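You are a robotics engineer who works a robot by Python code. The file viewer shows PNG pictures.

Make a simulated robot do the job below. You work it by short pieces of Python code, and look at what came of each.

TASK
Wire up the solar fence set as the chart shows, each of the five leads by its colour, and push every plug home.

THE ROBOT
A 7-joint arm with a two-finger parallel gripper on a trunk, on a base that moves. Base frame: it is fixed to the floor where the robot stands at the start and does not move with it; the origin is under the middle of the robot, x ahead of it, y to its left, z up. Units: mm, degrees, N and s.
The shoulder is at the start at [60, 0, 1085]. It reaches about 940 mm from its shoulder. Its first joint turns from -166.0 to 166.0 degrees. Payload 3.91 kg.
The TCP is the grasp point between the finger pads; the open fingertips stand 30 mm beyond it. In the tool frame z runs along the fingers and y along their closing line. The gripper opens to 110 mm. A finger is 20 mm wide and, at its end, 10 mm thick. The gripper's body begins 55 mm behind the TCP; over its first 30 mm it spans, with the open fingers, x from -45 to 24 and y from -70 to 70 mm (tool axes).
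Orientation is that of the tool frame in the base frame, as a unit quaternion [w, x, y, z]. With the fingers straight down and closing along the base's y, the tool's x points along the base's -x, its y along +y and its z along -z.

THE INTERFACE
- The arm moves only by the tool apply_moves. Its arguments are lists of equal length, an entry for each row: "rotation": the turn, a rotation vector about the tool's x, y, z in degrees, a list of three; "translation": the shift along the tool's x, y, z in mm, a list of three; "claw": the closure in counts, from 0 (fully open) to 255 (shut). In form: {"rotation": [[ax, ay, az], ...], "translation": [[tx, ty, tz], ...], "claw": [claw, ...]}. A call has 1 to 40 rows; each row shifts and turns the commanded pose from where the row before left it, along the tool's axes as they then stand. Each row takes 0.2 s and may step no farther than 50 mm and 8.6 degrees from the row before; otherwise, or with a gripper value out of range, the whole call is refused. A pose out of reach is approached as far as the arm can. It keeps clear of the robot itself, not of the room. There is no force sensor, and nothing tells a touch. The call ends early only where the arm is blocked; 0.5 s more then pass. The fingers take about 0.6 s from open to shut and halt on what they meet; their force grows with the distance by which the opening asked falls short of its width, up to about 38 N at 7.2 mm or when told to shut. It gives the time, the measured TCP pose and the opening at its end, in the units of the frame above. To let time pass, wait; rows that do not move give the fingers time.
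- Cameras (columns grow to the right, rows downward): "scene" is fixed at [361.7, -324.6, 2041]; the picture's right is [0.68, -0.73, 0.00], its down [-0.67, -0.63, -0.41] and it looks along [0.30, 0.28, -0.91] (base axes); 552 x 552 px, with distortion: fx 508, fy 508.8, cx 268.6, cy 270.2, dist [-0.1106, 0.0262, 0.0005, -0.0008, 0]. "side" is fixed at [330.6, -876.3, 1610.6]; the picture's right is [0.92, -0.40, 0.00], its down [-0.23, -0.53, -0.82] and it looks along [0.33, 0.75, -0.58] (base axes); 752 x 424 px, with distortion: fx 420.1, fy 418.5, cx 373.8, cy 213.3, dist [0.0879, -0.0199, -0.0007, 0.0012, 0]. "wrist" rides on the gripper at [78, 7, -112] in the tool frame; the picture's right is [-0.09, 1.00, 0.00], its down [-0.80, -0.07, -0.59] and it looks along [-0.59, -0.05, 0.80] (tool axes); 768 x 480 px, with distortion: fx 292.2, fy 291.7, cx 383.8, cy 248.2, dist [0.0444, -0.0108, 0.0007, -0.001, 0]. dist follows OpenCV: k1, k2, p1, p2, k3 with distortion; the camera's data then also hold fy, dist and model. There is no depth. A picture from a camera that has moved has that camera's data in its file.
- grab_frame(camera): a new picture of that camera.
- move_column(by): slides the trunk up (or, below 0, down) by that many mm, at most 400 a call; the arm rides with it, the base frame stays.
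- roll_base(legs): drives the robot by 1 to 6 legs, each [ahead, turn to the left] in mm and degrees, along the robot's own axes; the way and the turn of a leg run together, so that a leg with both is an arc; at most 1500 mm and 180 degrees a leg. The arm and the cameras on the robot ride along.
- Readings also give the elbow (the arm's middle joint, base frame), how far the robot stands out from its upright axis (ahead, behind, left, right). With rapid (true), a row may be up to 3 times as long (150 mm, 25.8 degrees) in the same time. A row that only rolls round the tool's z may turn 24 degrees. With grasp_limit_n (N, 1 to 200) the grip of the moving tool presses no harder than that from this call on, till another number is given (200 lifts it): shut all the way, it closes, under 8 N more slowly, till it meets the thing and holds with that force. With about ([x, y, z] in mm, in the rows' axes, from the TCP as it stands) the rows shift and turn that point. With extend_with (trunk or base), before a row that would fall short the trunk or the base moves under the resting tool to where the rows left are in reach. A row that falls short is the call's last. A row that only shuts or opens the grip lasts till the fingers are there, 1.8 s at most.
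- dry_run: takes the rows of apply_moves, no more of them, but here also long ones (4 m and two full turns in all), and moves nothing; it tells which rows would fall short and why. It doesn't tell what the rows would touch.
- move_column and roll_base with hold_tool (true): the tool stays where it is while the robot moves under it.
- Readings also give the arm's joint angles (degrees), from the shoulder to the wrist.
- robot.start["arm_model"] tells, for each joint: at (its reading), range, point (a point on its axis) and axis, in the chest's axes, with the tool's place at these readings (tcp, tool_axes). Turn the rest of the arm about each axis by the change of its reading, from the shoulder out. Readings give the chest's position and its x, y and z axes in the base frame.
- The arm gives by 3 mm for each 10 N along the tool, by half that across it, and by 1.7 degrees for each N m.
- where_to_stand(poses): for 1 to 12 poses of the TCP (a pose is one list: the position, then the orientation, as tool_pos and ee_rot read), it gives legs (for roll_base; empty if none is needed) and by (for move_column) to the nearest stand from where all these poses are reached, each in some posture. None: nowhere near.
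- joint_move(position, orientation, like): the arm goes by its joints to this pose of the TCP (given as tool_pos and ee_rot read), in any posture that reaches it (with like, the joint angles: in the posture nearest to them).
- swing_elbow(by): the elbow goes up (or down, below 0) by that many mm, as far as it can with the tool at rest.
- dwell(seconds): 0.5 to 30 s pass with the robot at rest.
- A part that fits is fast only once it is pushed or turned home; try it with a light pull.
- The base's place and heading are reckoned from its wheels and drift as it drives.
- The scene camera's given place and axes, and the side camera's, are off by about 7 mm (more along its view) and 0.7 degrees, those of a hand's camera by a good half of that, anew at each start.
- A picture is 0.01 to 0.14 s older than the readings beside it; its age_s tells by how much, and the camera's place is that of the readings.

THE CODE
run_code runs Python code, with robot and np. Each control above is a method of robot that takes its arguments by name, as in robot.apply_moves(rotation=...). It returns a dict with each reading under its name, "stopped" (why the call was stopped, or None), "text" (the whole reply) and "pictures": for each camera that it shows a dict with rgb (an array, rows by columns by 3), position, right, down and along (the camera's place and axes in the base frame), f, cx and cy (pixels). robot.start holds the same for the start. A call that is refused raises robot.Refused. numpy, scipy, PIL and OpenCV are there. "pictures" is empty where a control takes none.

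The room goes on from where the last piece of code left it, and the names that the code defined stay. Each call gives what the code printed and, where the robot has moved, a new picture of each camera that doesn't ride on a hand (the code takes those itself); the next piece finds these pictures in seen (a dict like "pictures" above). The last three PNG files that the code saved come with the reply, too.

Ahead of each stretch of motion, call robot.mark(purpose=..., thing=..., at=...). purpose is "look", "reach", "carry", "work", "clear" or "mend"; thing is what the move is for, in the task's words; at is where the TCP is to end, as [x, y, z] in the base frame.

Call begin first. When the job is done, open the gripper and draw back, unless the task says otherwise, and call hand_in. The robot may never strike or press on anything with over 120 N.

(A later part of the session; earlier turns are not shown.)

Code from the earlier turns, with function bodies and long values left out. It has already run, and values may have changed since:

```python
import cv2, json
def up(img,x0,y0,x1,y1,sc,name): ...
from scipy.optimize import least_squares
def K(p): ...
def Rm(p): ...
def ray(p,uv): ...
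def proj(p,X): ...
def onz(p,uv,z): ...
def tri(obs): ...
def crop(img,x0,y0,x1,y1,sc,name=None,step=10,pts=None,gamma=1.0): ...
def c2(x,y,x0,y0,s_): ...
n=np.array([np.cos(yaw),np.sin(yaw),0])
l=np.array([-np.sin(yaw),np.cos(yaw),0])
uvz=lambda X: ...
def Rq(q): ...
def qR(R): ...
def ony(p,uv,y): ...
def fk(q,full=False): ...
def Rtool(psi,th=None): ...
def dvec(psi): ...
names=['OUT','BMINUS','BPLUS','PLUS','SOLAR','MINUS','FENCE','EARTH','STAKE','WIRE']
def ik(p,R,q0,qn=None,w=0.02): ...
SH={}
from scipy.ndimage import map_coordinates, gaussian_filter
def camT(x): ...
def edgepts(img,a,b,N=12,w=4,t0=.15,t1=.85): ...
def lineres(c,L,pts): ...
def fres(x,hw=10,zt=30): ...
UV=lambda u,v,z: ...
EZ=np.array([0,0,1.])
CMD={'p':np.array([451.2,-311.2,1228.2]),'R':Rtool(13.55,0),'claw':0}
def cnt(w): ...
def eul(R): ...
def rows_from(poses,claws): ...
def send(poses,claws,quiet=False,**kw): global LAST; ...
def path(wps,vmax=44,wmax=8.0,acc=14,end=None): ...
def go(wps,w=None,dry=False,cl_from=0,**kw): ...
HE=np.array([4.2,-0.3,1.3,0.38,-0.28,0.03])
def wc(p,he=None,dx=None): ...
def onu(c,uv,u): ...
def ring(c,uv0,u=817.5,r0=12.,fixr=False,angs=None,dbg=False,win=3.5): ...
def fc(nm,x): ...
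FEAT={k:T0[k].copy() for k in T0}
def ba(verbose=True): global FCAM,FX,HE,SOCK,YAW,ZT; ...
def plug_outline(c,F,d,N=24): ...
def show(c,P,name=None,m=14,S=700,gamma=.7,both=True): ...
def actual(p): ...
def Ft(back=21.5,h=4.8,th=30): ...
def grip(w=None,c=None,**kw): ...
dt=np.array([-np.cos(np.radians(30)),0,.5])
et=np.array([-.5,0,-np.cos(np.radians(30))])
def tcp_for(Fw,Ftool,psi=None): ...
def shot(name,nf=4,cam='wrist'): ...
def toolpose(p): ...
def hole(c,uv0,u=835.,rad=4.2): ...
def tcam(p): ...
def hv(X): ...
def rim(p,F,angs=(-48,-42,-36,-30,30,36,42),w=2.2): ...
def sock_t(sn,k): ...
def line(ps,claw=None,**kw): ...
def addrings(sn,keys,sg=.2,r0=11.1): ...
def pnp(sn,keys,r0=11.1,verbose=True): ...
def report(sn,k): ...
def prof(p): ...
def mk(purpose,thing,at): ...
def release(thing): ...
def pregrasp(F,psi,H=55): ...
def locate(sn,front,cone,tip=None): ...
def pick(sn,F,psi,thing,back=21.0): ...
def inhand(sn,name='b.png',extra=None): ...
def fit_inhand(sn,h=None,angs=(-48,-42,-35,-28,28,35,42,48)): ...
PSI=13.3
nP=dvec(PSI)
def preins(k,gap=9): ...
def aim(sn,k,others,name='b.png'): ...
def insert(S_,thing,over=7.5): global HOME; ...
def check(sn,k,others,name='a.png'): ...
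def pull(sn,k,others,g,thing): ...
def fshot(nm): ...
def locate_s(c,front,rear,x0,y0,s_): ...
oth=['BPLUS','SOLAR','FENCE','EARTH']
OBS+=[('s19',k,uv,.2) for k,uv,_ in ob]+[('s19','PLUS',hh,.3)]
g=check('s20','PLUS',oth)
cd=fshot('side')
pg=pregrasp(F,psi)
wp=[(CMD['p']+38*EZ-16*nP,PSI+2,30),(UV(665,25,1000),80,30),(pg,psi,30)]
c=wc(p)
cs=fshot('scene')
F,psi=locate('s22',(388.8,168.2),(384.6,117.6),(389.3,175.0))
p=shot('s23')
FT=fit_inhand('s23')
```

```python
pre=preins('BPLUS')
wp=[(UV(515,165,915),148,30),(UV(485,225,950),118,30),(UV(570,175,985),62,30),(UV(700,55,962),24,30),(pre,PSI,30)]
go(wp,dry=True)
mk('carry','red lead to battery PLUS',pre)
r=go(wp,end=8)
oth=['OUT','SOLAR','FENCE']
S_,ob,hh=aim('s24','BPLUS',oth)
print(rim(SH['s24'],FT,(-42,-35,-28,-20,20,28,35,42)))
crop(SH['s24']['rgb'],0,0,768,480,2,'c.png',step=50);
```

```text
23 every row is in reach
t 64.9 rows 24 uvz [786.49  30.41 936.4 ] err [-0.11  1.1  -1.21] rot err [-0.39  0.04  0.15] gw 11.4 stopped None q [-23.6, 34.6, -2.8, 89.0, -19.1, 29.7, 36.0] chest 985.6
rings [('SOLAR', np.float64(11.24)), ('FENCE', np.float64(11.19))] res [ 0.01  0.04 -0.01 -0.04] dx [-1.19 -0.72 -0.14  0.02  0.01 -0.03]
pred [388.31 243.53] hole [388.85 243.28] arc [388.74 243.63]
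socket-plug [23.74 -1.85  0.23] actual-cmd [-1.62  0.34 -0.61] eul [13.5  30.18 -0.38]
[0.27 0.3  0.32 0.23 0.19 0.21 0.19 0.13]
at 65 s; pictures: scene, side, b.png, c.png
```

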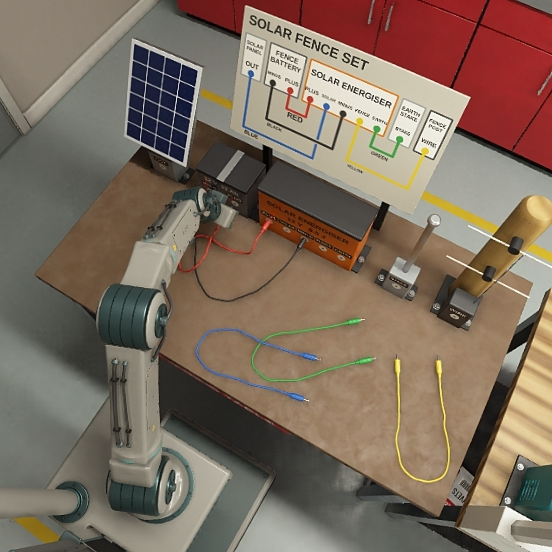

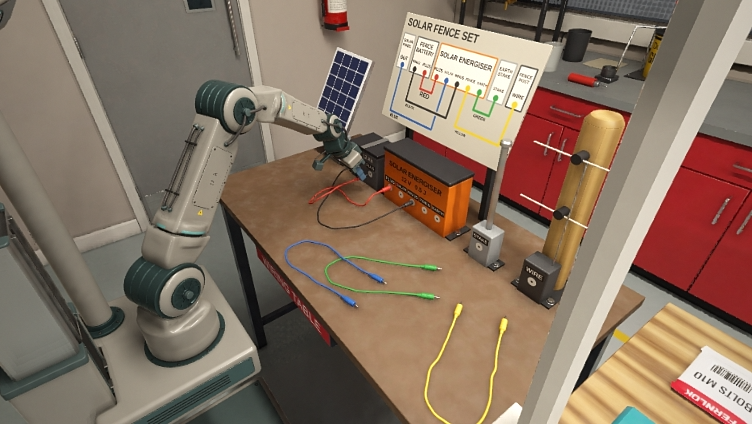

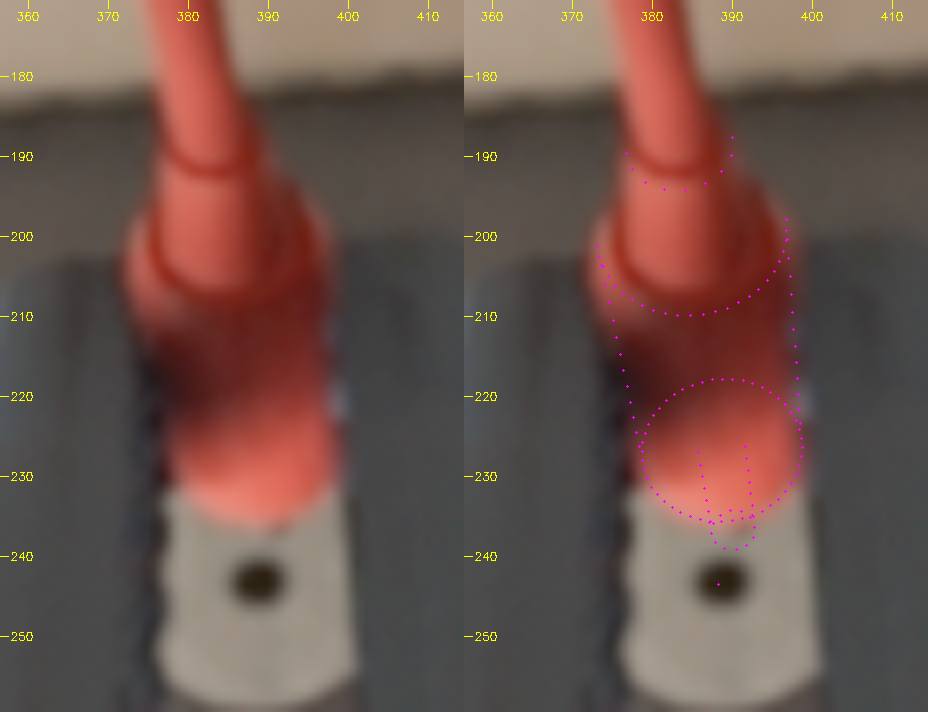

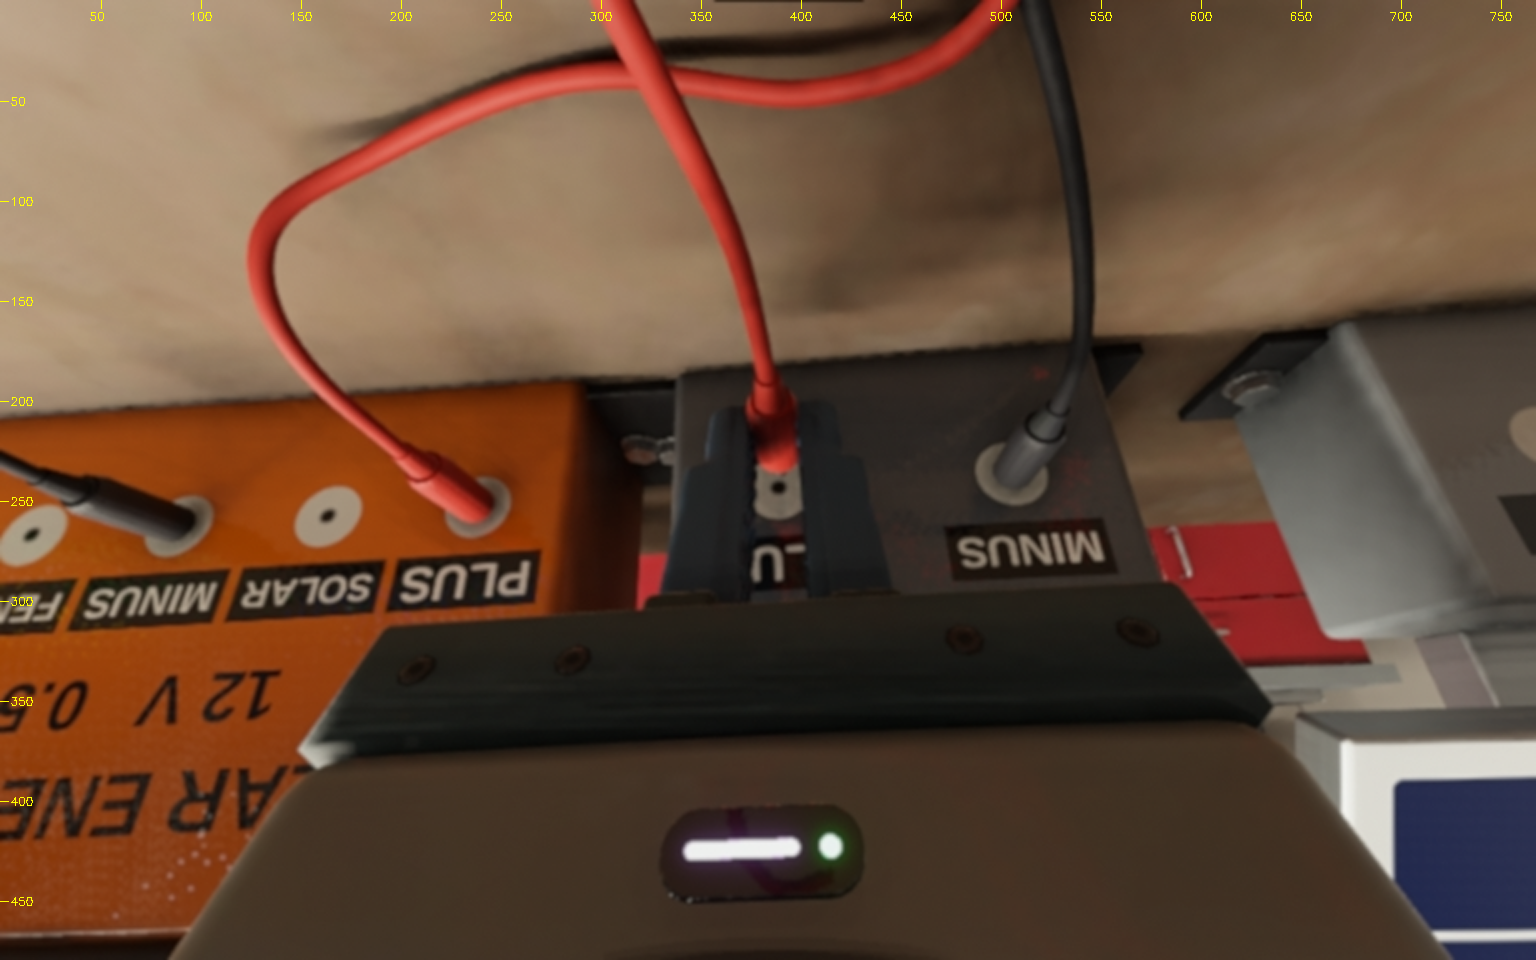

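```python
def refit(sn,ob):
    p=SH[sn]
    f=lambda dx:np.r_[((proj(wc(p,None,dx),[FEAT[o[0]] for o in ob])-[o[1] for o in ob])/.2).ravel(),dx[:3]/2,dx[3:]/.1]
    o=least_squares(f,np.zeros(6));p['dx']=o.x;print('res',(o.fun[:-6]*.2).round(2))
hh=(hh+np.array([388.74,243.63]))/2
refit('s24',ob+[('BPLUS',hh,0)]);FT=FT+.2*et
S_=report('s24','BPLUS')
OBS+=[('s24',k,uv,.2) for k,uv,_ in ob]+[('s24','BPLUS',hh,.3)]
r=insert(S_,'red plug in battery PLUS')
g=check('s25','BPLUS',oth);print(rim(SH['s25'],FT,(-42,-35,-28,-20,0,20,28,35)))
```

```text
res [ 0.09  0.02 -0.06 -0.04 -0.03  0.01]
socket-plug [23.35 -1.53  0.18] actual-cmd [-1.23  0.05 -0.76] eul [13.47 30.18 -0.38]
t 66.8 rows 8 uvz [809.94  27.84 938.1 ] err [-7.5   0.2   0.31] rot err [-0.4   0.88  0.12] gw 11.4 stopped None q [-21.1, 38.3, -1.0, 82.2, -17.5, 33.5, 32.9] chest 985.3
rings [('SOLAR', np.float64(11.1))] res [-0.01 -0.01] dx [-2.08 -2.5  -1.01  0.    0.01 -0.02]
socket-plug [-1.8   1.87  0.92] actual-cmd [-6.44 -1.66 -1.08] eul [13.47 29.1  -0.5 ]
[0.24 0.23 0.24 0.12 0.12 0.18 0.19 0.3 ]
at 67 s; pictures: scene, side, a.png
```

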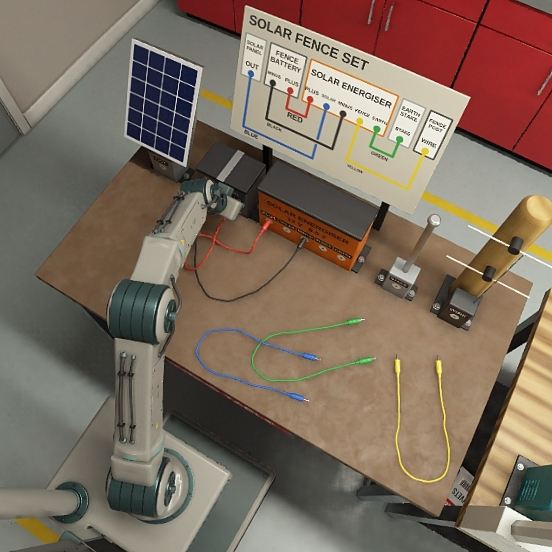

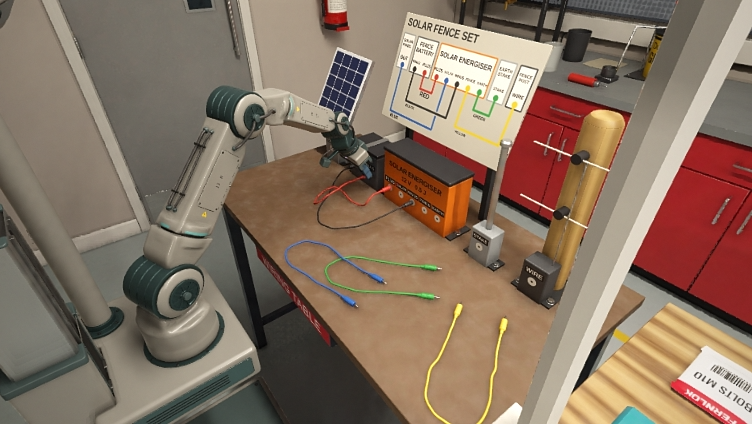

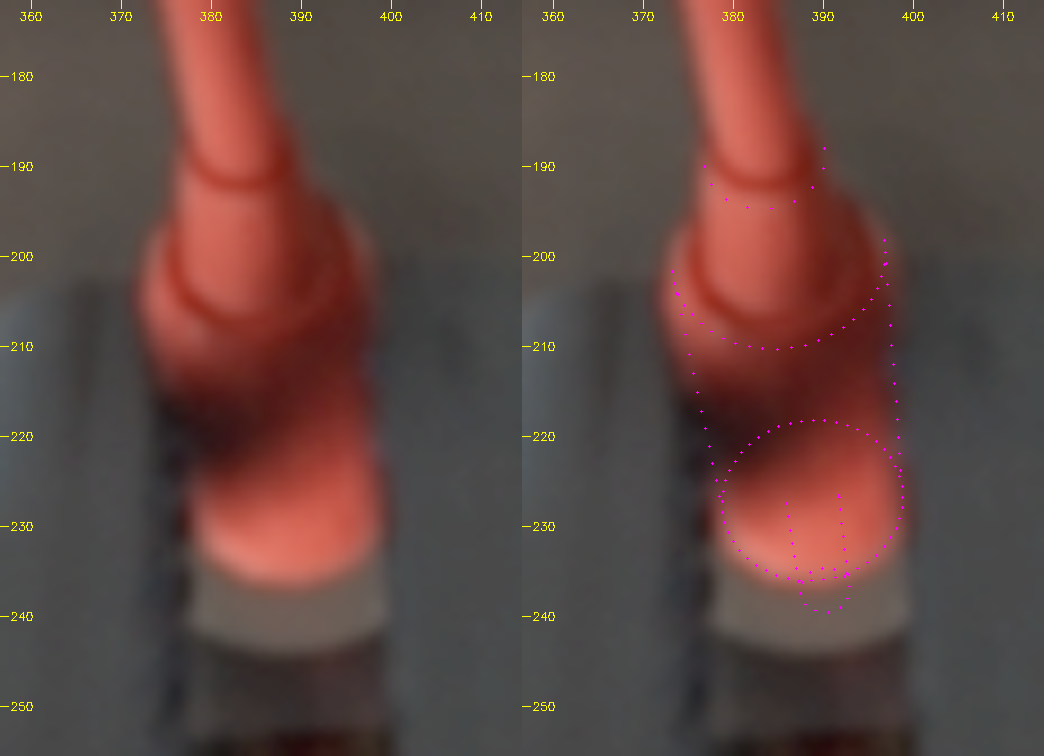

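```python
FILLED={'BMINUS','MINUS','PLUS'}
def occl(p,c,filled,held=True):
    m=np.zeros((480,768),np.uint8);ct=camT(HE);w=p['gw']/2
    def hull(uv): cv2.fillConvexPoly(m,cv2.convexHull(np.round(np.clip(uv,-2000,2000)).astype(np.int32)),1)
    for sg in(-1,1):
        hull(proj(ct,[[x,sg*y,z] for x in(-10,10) for y in(w,w+10) for z in(30,-50)]))
        hull(proj(ct,[[x,sg*y,z] for x in(-10,10) for y in(w,w+17) for z in(10,-50)]))
    cv2.fillPoly(m,[np.array([[190,311],[590,289],[640,350],[768,480],[60,480],[145,372]])],1)
    an=np.linspace(0,6.283,16);cir=np.cos(an)[:,None]*l+np.sin(an)[:,None]*EZ
    for k in filled:
        X=np.r_[FEAT[k]+6.2*cir,FEAT[k]+6.2*cir-42*n]
        if ((X-c['position'])@c['along']).min()>20: hull(proj(c,X))
    if held:
        cir=np.cos(an)[:,None]*np.array([0,1,0])+np.sin(an)[:,None]*et;hull(proj(ct,np.r_[FT+6.1*cir,FT+6.1*cir-40*dt]))
    return cv2.dilate(m,np.ones((3,3),np.uint8))
def pnp2(sn,held=True,R0=11.22,verbose=True):
    p=SH[sn];p['dx']=np.zeros(6);g=p['rgb'].astype(float)[...,2]*.7+p['rgb'].astype(float)[...,1]*.3
    for win in(5,3,1.9,1.9):
        c=wc(p);m=occl(p,c,FILLED,held);E_=[];ks=[]
        rs=np.arange(R0-win,R0+win+.01,.1)
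        for k in names:
            if (FEAT[k]-c['position'])@c['along']<40: continue
            u0=proj(c,FEAT[k])
            if not(0<u0[0]<768 and 0<u0[1]<330): continue
            for a in np.radians(np.arange(0,360,6)):
                e=np.cos(a)*l+np.sin(a)*EZ;uv=proj(c,FEAT[k]+rs[:,None]*e)
                if uv.min()<1 or uv[:,0].max()>766 or m[np.round(uv[:,1]).astype(int),np.round(uv[:,0]).astype(int)].any(): continue
                pr=map_coordinates(g,[uv[:,1],uv[:,0]],order=1);A=pr[:5].mean();B=pr[-5:].mean()
                if A-B<8: continue
                rr=rs[0]+np.clip((pr-B)/(A-B),-.2,1.2).mean()*(rs[-1]-rs[0])
                E_.append(proj(c,FEAT[k]+rr*e));ks.append(k)
        E_=np.array(E_);C_=np.array([FEAT[k] for k in ks])
        def f(x):
            c=wc(p,None,x[:6]);d=ray(c,E_);X=c['position']+d*(((C_-c['position'])@n)/(d@n))[:,None]
            return np.r_[(np.linalg.norm(X-C_,axis=1)-R0-x[6])/.25,x[:3]/2.5,x[3:6]/.1,x[6]/.08]
        o=least_squares(f,np.r_[p['dx'],0],loss='cauchy',f_scale=1.);p['dx']=o.x[:6]
    if verbose: print({k:ks.count(k) for k in set(ks)},'med res',(np.median(abs(o.fun[:-7]))*.25).round(3),'dx',o.x)
for sn in('s24','s25'): pnp2(sn);S_=report(sn,'BPLUS')
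inhand('s25','a.png',S_)
def check(sn,k,others=None,name='a.png'):
    p=shot(sn);pnp2(sn);S_=report(sn,k);inhand(sn,name,S_);print('rim',rim(p,FT,(-35,-28,-20,0,20,28,35)));return (hv(S_)-hv(FT))
g=hv(S_)-hv(FT)
```

```text
{'MINUS': 42, 'BMINUS': 41, 'SOLAR': 60, 'FENCE': 31, 'PLUS': 40, 'BPLUS': 9} med res 0.035 dx [-0.68 -0.87 -0.4   0.02 -0.04 -0.08  0.02]
socket-plug [23.26 -1.53  0.26] actual-cmd [-1.16  0.08 -0.87] eul [13.45 30.22 -0.39]
{'MINUS': 44, 'BMINUS': 42, 'SOLAR': 60, 'PLUS': 42, 'BPLUS': 8} med res 0.044 dx [-4.27 -1.2  -0.1   0.04 -0.06 -0.    0.01]
socket-plug [ 0.    0.08 -0.02] actual-cmd [-8.26  0.12 -0.16] eul [13.49 29.17 -0.49]
at 67 s; pictures: a.png
```

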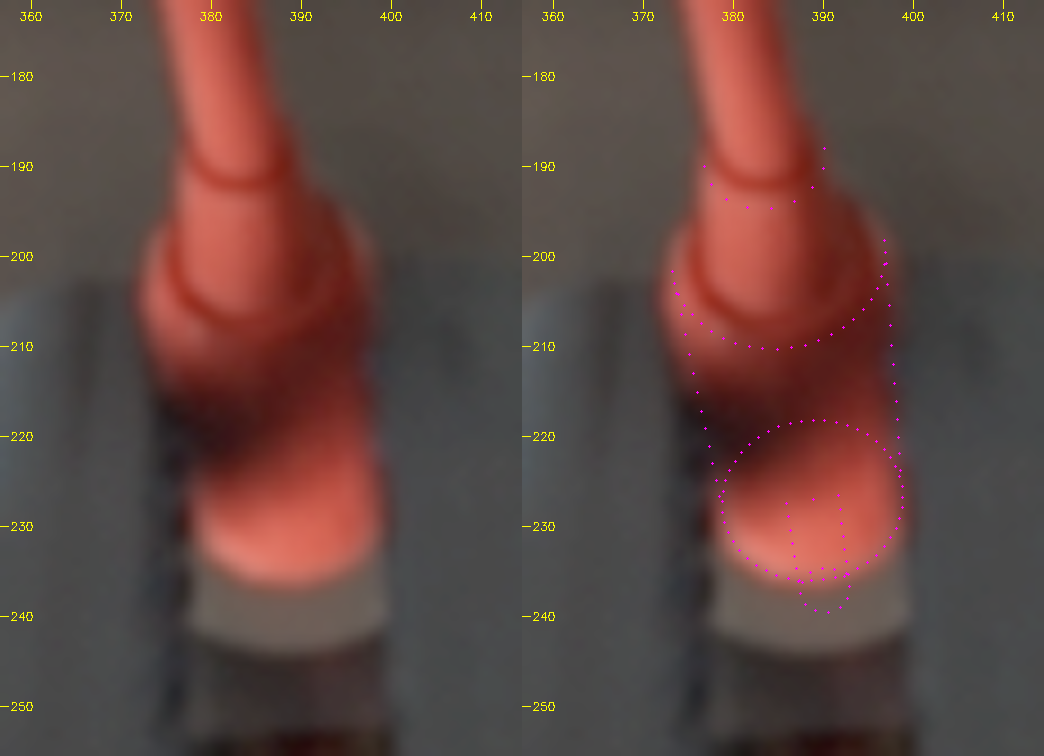

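```python
g2=pull('s26','BPLUS',None,g,'red plug in battery PLUS')
assert g2[0]-g[0]<.6
FILLED.add('BPLUS')
psi=-61;F=FEAT['bluA_tip']-14*dvec(psi)
pg=pregrasp(F,psi)
wp=[(CMD['p']+40*EZ-16*nP,PSI,30),(UV(690,-130,1000),-20,30),(pg,psi,30)]
go(wp,dry=True)
release('red plug in battery PLUS')
mk('reach','blue lead, first plug',pg)
r=go(wp,end=9)
p=shot('s27');c=wc(p)
show(c,plug_outline(c,F,dvec(psi)),'b.png',m=25)
crop(p['rgb'],0,0,768,480,2,'c.png',step=50);
```

```text
t 67.4 rows 2 uvz [809.46  27.54 937.6 ] err [ 1.52 -0.14 -0.19] rot err [-0.   -0.    0.02] gw 11.4 stopped None q [-21.5, 37.4, -1.4, 83.9, -17.8, 31.6, 33.6] chest 985.9
{'MINUS': 43, 'BMINUS': 43, 'SOLAR': 60, 'PLUS': 41, 'BPLUS': 8} med res 0.04 dx [-0.02 -0.39 -0.27  0.02 -0.05 -0.02  0.01]
socket-plug [0.   0.08 0.1 ] actual-cmd [ 0.8  -0.15 -0.75] eul [13.46 30.14  0.03]
rim [0.22 0.23 0.14 0.09 0.14 0.22 0.3 ]
moved out by -0.0
14 every row is in reach
t 71.4 rows 15 uvz [ 586.56 -315.02  946.8 ] err [ 2.53 -1.29  0.53] rot err [ 0.02 -0.18  0.06] gw 31.5 stopped None q [-24.9, 15.6, -35.1, 122.2, -32.1, 36.4, 91.0] chest 985.9
at 71 s; pictures: scene, side, a.png, b.png, c.png
```

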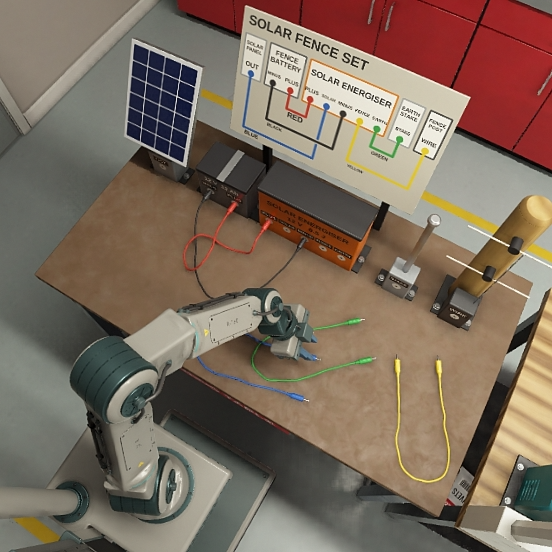

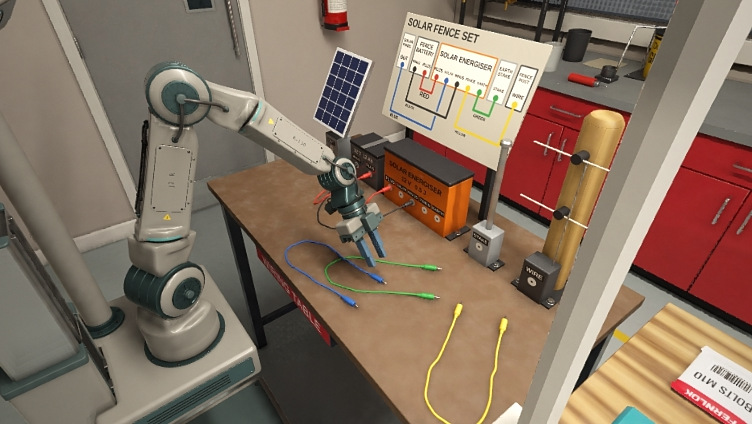

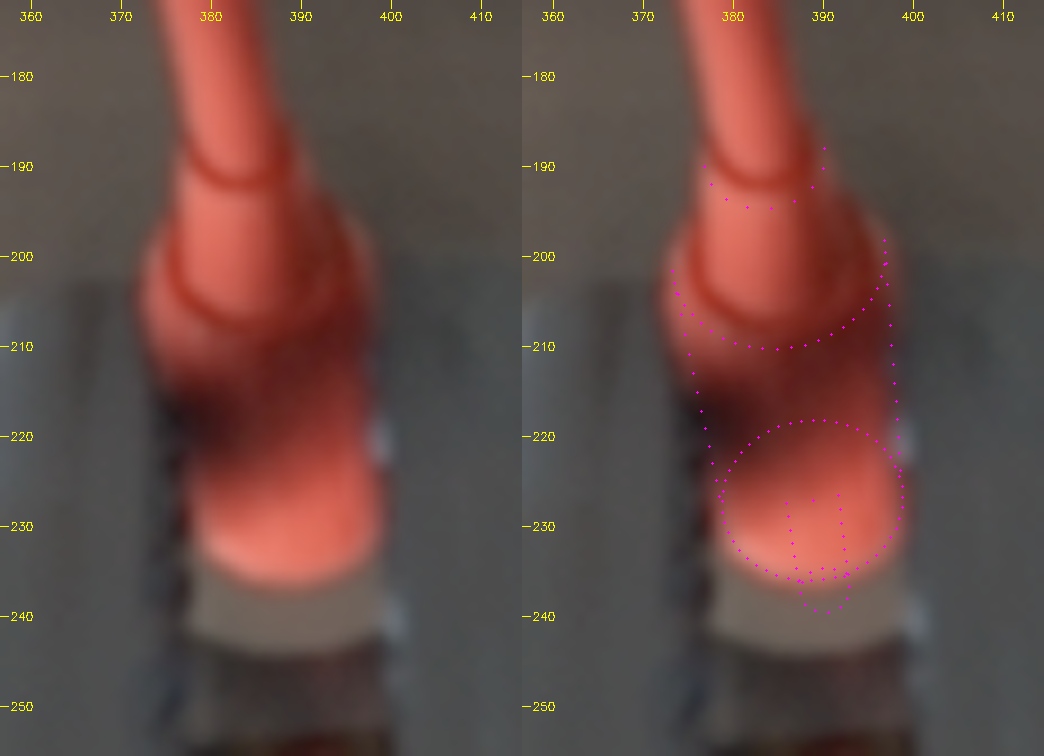

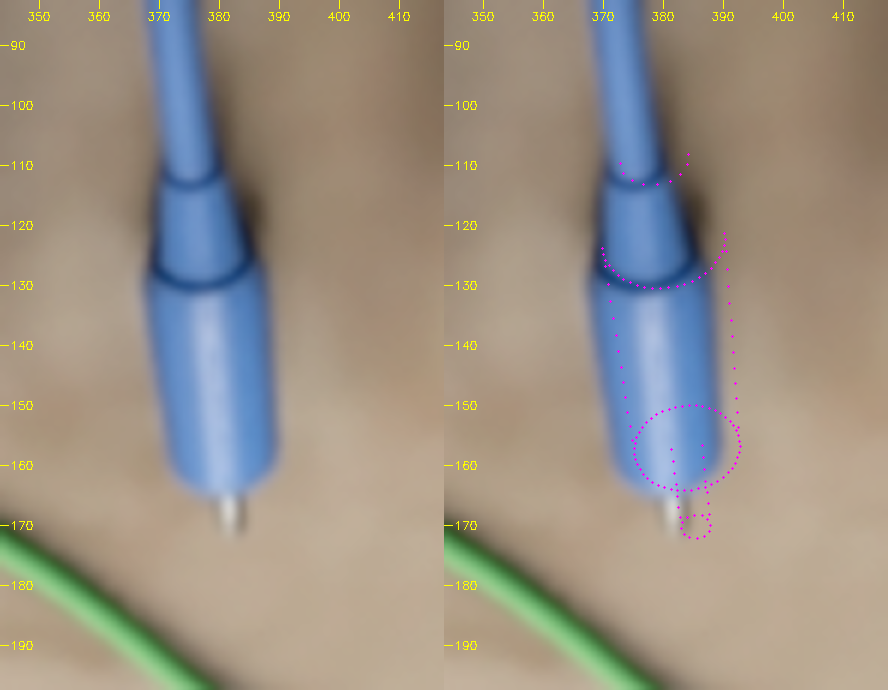

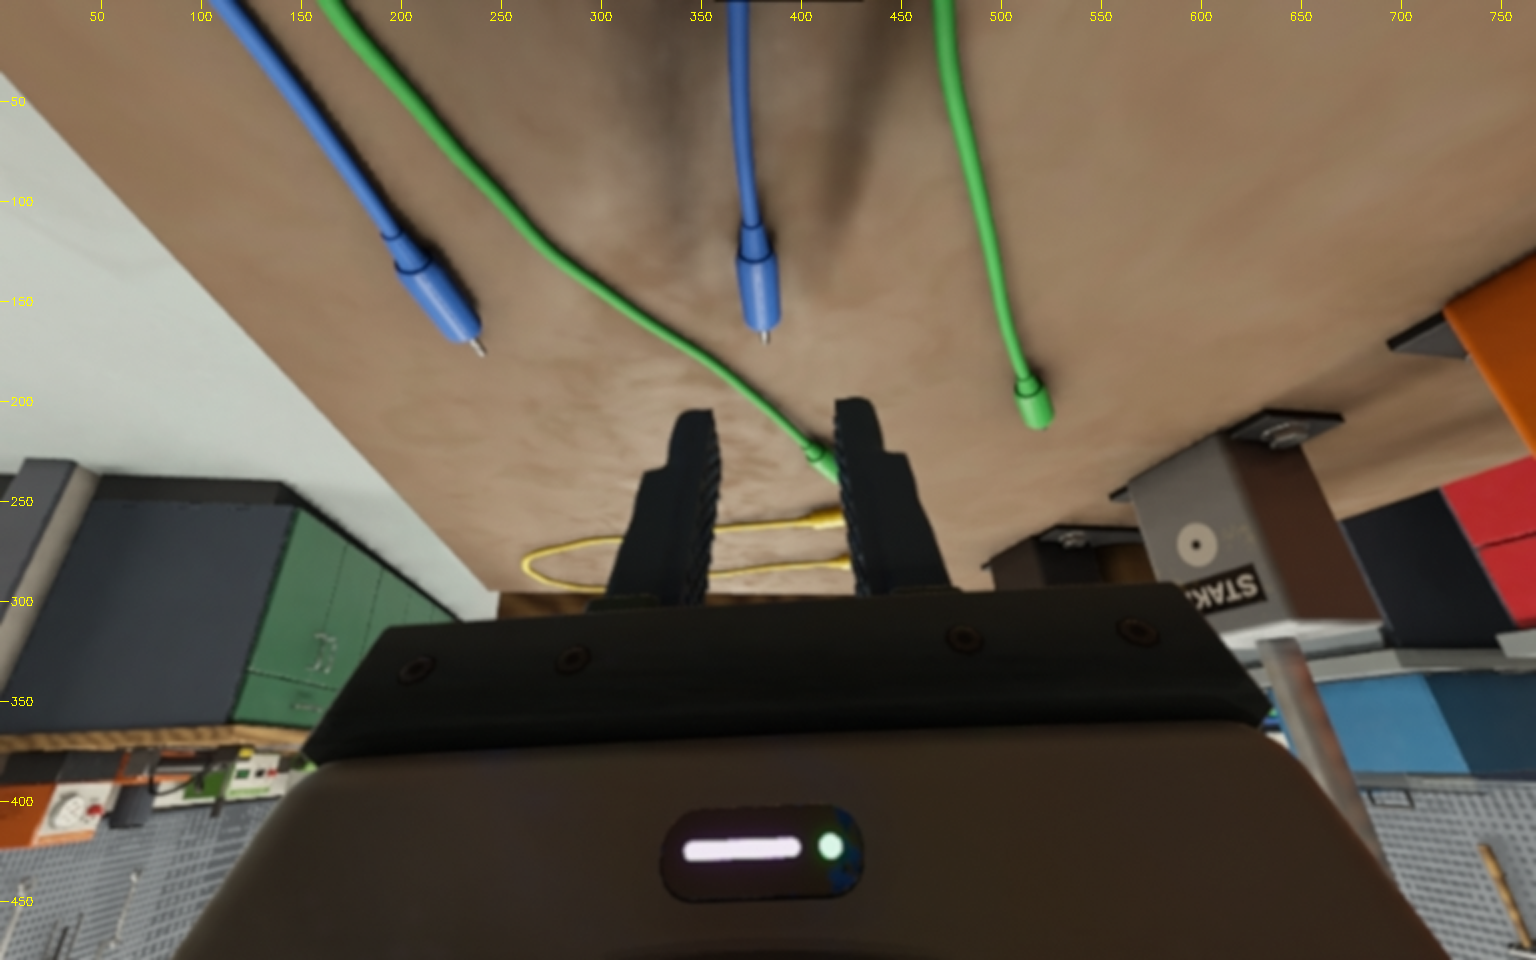

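```python
F,psi=locate('s27',(381.0,165.2),(375.2,113.3),(382.2,172.0))
r=pick('s27',F,psi,'blue lead, first plug')
p=shot('s28');FT=fit_inhand('s28');inhand('s28')
```

```text
face [ 590.39 -345.55  865.09] psi -61.6 len 39.7
t 73.4 rows 8 uvz [ 583.89 -320.55  891.1 ] err [ 1.39 -1.82 -0.7 ] rot err [-0.1  -0.11  0.22] gw 11.7 stopped None q [-24.0, 23.0, -35.7, 125.1, -32.7, 27.1, 95.0] chest 985.9
in hand: back 22.7 y -0.24 res [-0.05 -0.03  0.06  0.09 -0.02 -0.02 -0.02  1.72]
at 73 s; pictures: scene, side, a.png, b.png
```

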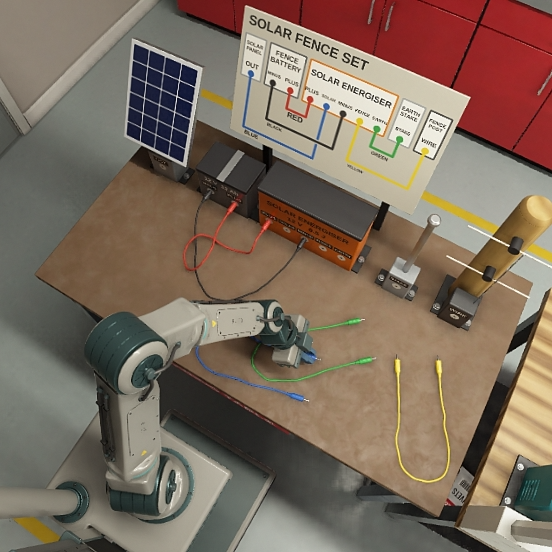

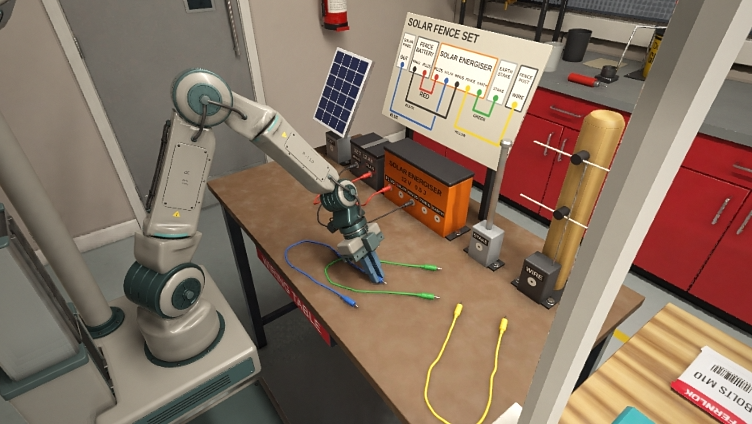

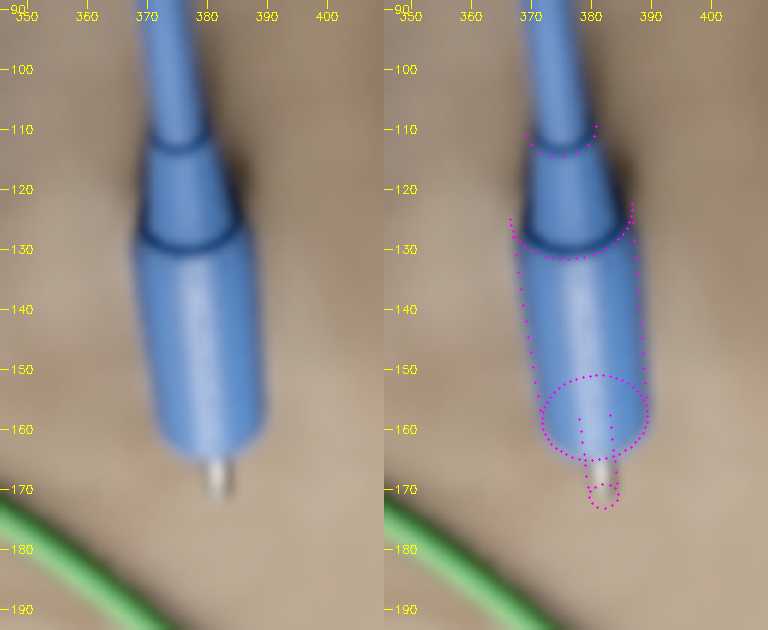

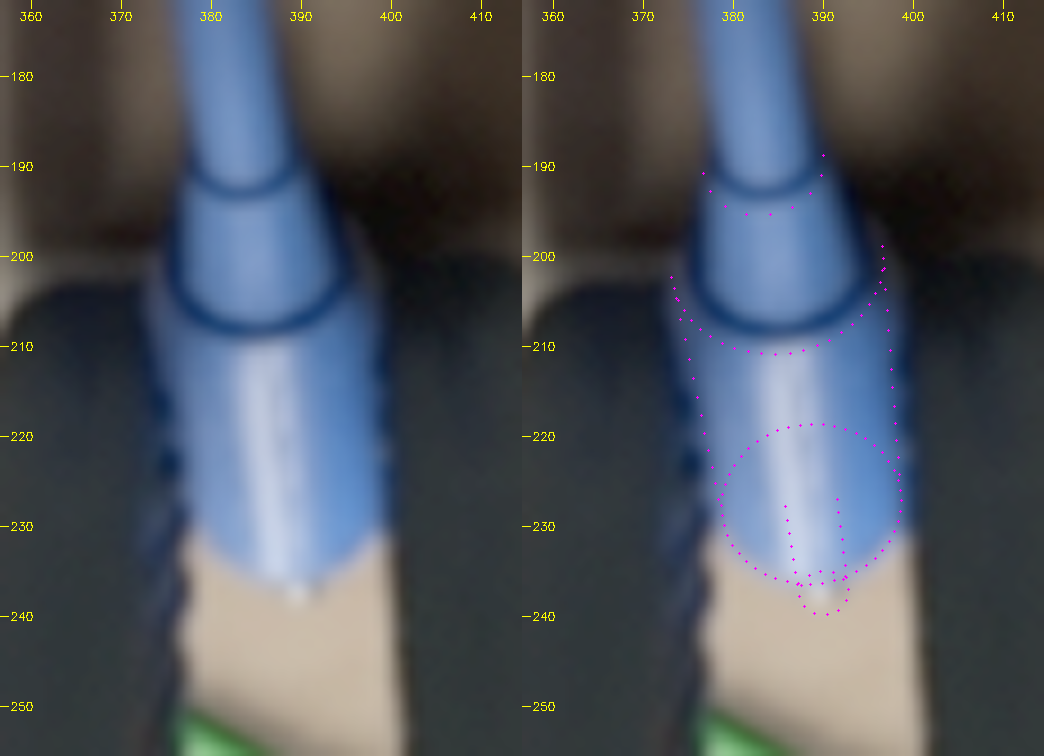

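```python
FT=fit_inhand('s28',h=4.75)
OFFW=UV(-.8,-1.2,-.4)
pre=preins('SOLAR')
wp=[(CMD['p']+[0,0,35]+6*n+4*l,-56,30),(UV(680,-200,972),-12,30),(UV(755,-133,950),10,30),(pre,PSI,30)]
mk('carry','blue lead to energiser SOLAR',pre)
r=go(wp,end=8)
def aim(sn,k,name='b.png'):
    p=shot(sn);pnp2(sn);c=wc(p)
    uv=proj(c,FEAT[k]);h=hole(c,uv,u=FEAT[k]@n);print('pred',uv,'hole',h[0],'diff mm',uvz(h[1]-FEAT[k]))
    S_=report(sn,k);inhand(sn,name,S_);print('rim',rim(p,FT,(-42,-35,-28,-20,20,28,35,42)))
    crop(p['rgb'],0,0,768,480,2,'c.png',step=50);return S_
S_=aim('s29','SOLAR')
```

```text
in hand: back 22.11 y -0.24 res [ 1.91 -0.04  0.06  0.09 -0.01 -0.02 -0.02  1.71]
t 76.7 rows 15 uvz [ 785.77 -125.16  938.  ] err [-0.03  0.39  0.51] rot err [ 0.22 -0.03  0.08] gw 11.7 stopped None q [-2.7, 29.6, 3.8, 97.6, -11.5, 23.2, 15.0] chest 986.0
{'MINUS': 38, 'SOLAR': 9, 'EARTH': 60, 'FENCE': 60, 'PLUS': 42, 'BPLUS': 42} med res 0.036 dx [-0.5  -0.34  0.52  0.04 -0.02 -0.13  0.02]
pred [388.43 241.59] hole [388.6  241.53] diff mm [ 0.    0.12 -0.04]
socket-plug [22.82 -1.55 -1.21] actual-cmd [-0.68  0.2   0.68] eul [13.41 30.14  0.1 ]
rim [ 0.15  0.15  0.13  0.22 -0.04  0.11  0.13  0.06]
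at 77 s; pictures: scene, side, b.png, c.png
```

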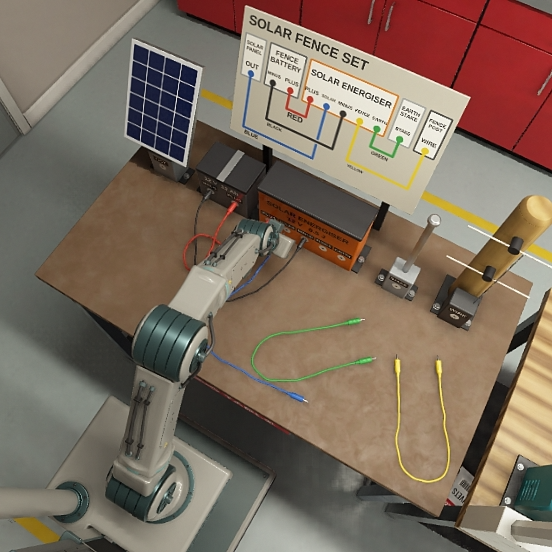

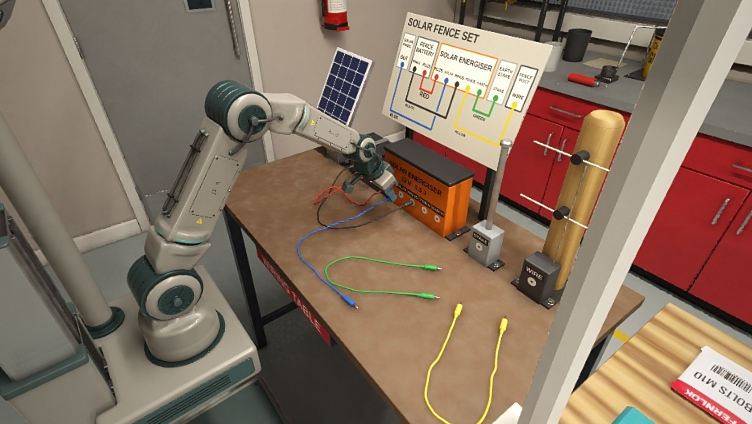

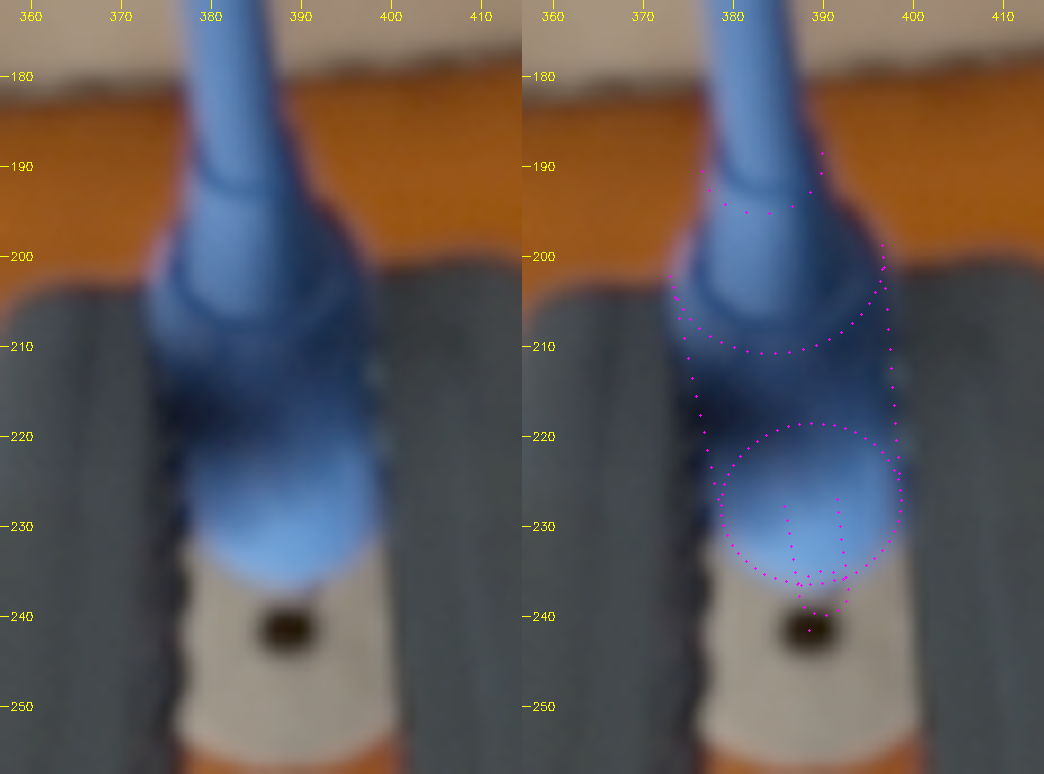

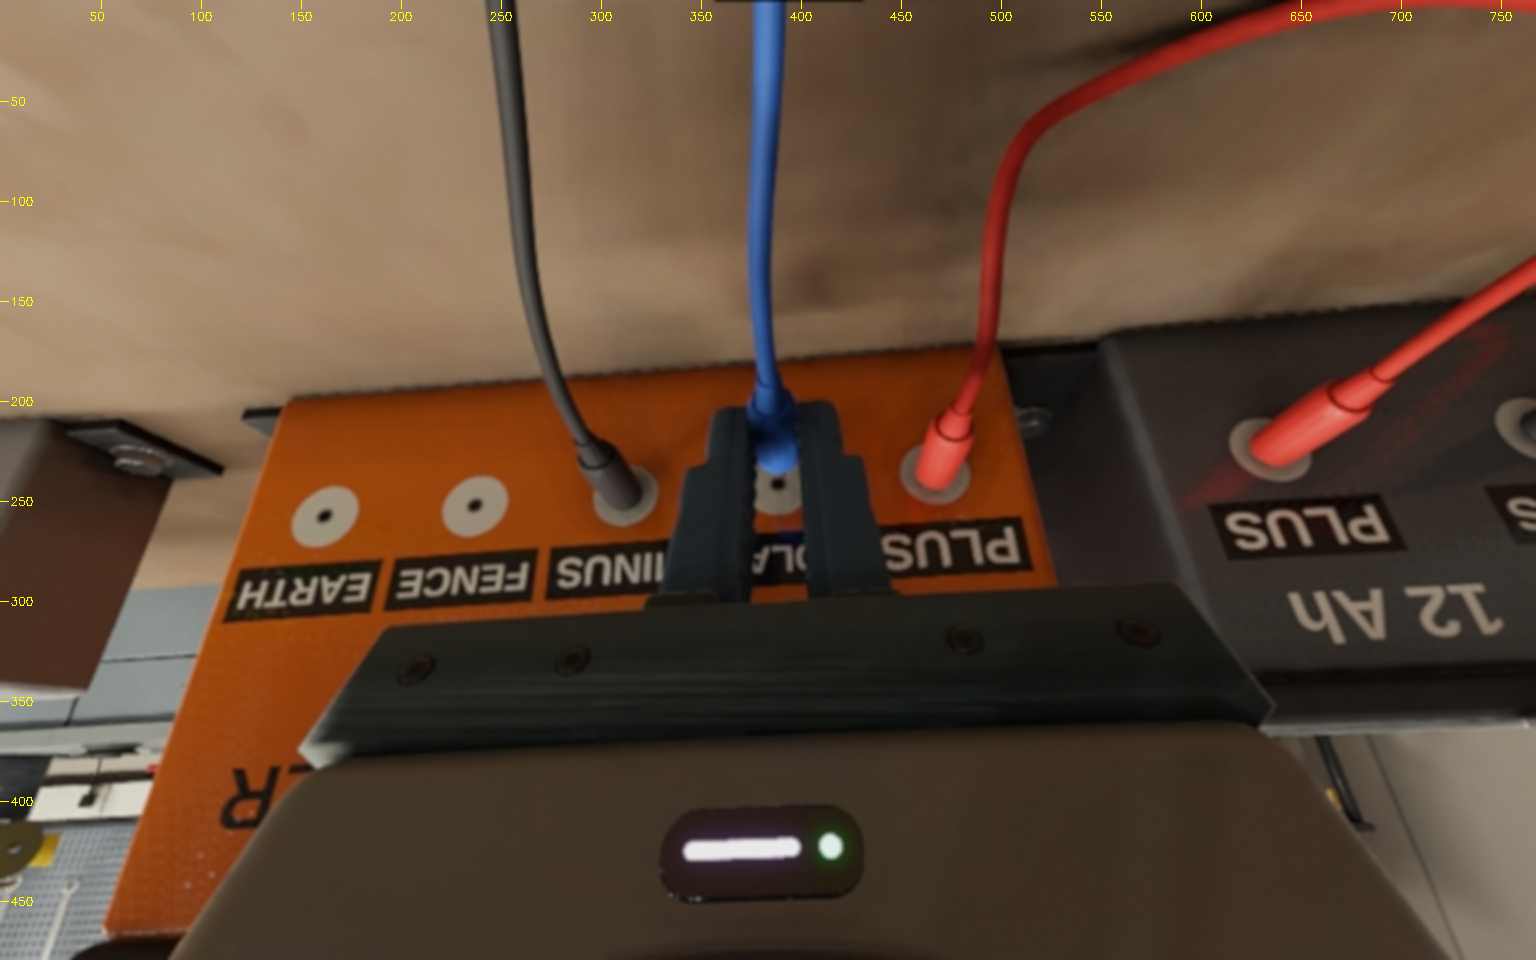

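```python
FT=FT+.15*et
r=insert(S_,'blue plug in energiser SOLAR')
g=check('s30','SOLAR')
```

```text
t 78.6 rows 8 uvz [ 809.95 -125.55  937.  ] err [-6.15  1.69  0.87] rot err [-0.1   0.85  0.32] gw 11.7 stopped None q [-1.9, 33.4, 4.5, 91.2, -11.1, 26.9, 13.5] chest 984.8
{'MINUS': 41, 'SOLAR': 8, 'EARTH': 60, 'FENCE': 60, 'PLUS': 41, 'BPLUS': 43} med res 0.041 dx [-3.75 -1.26  0.85 -0.   -0.07 -0.1   0.01]
socket-plug [-0.46  0.01  0.05] actual-cmd [-7.34  0.31  1.09] eul [13.56 29.31 -0.13]
rim [ 0.1   0.04  0.03  0.08 -0.02  0.06  0.15]
at 79 s; pictures: scene, side, a.png
```

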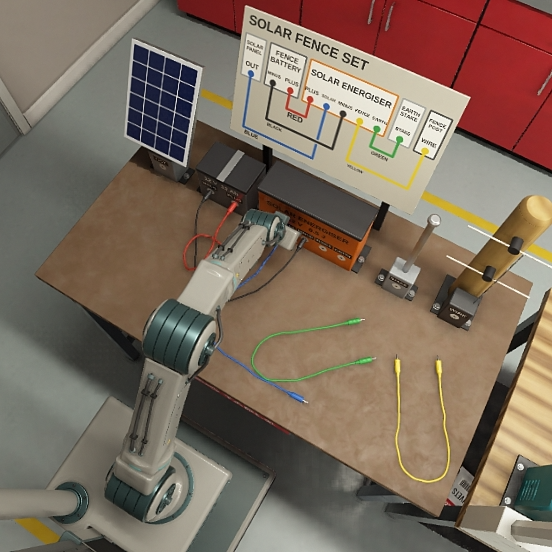

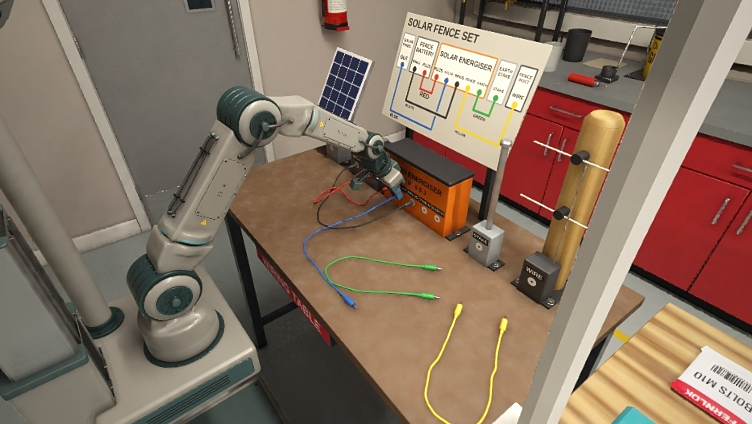

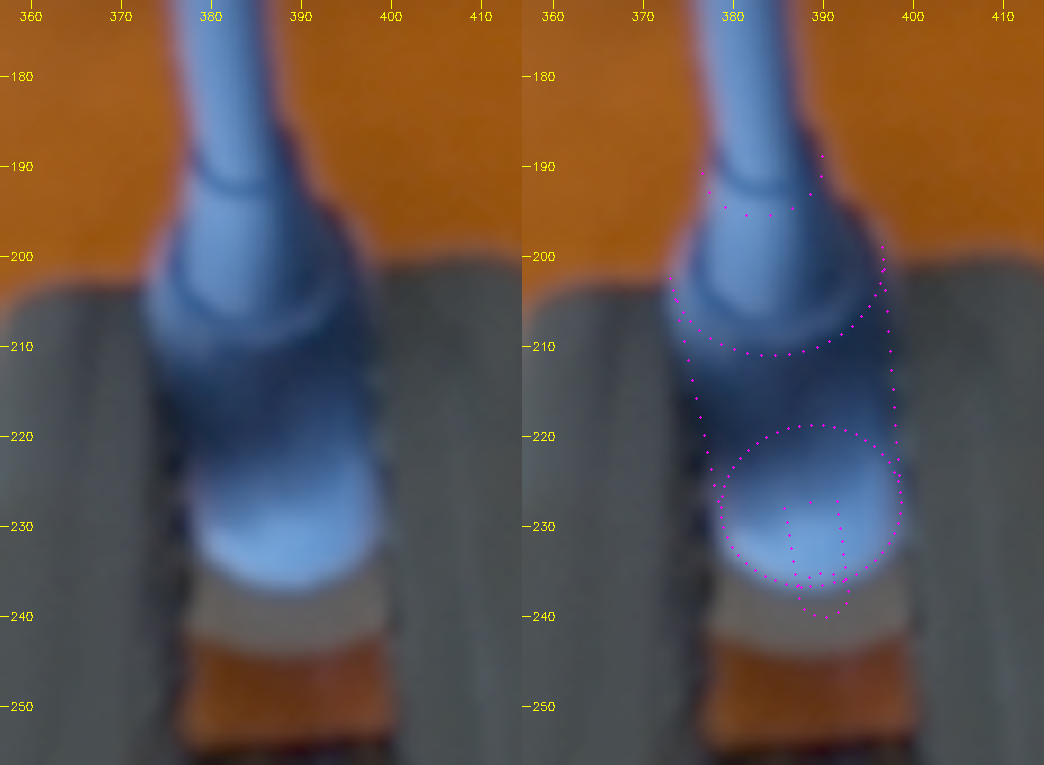

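```python
g2=pull('s31','SOLAR',None,g,'blue plug in energiser SOLAR')
cs=fshot('scene');crop(cs['rgb'],210,320,330,420,10,'b.png');
```

```text
t 79.2 rows 2 uvz [ 809.36 -127.15  936.6 ] err [2.3  0.05 0.47] rot err [ 0.01 -0.37  0.27] gw 11.7 stopped None q [-2.1, 32.6, 4.2, 92.8, -11.3, 24.8, 13.9] chest 985.1
{'MINUS': 42, 'SOLAR': 8, 'EARTH': 60, 'FENCE': 60, 'PLUS': 42, 'BPLUS': 43} med res 0.036 dx [ 0.1   0.12  0.2  -0.03 -0.06 -0.12  0.01]
socket-plug [-0.46  0.02  0.2 ] actual-cmd [1.2  0.21 0.39] eul [13.6  30.43 -0.08]
rim [0.1  0.06 0.04 0.08 0.05 0.08 0.17]
moved out by -0.0
at 79 s; pictures: scene, side, a.png, b.png
```

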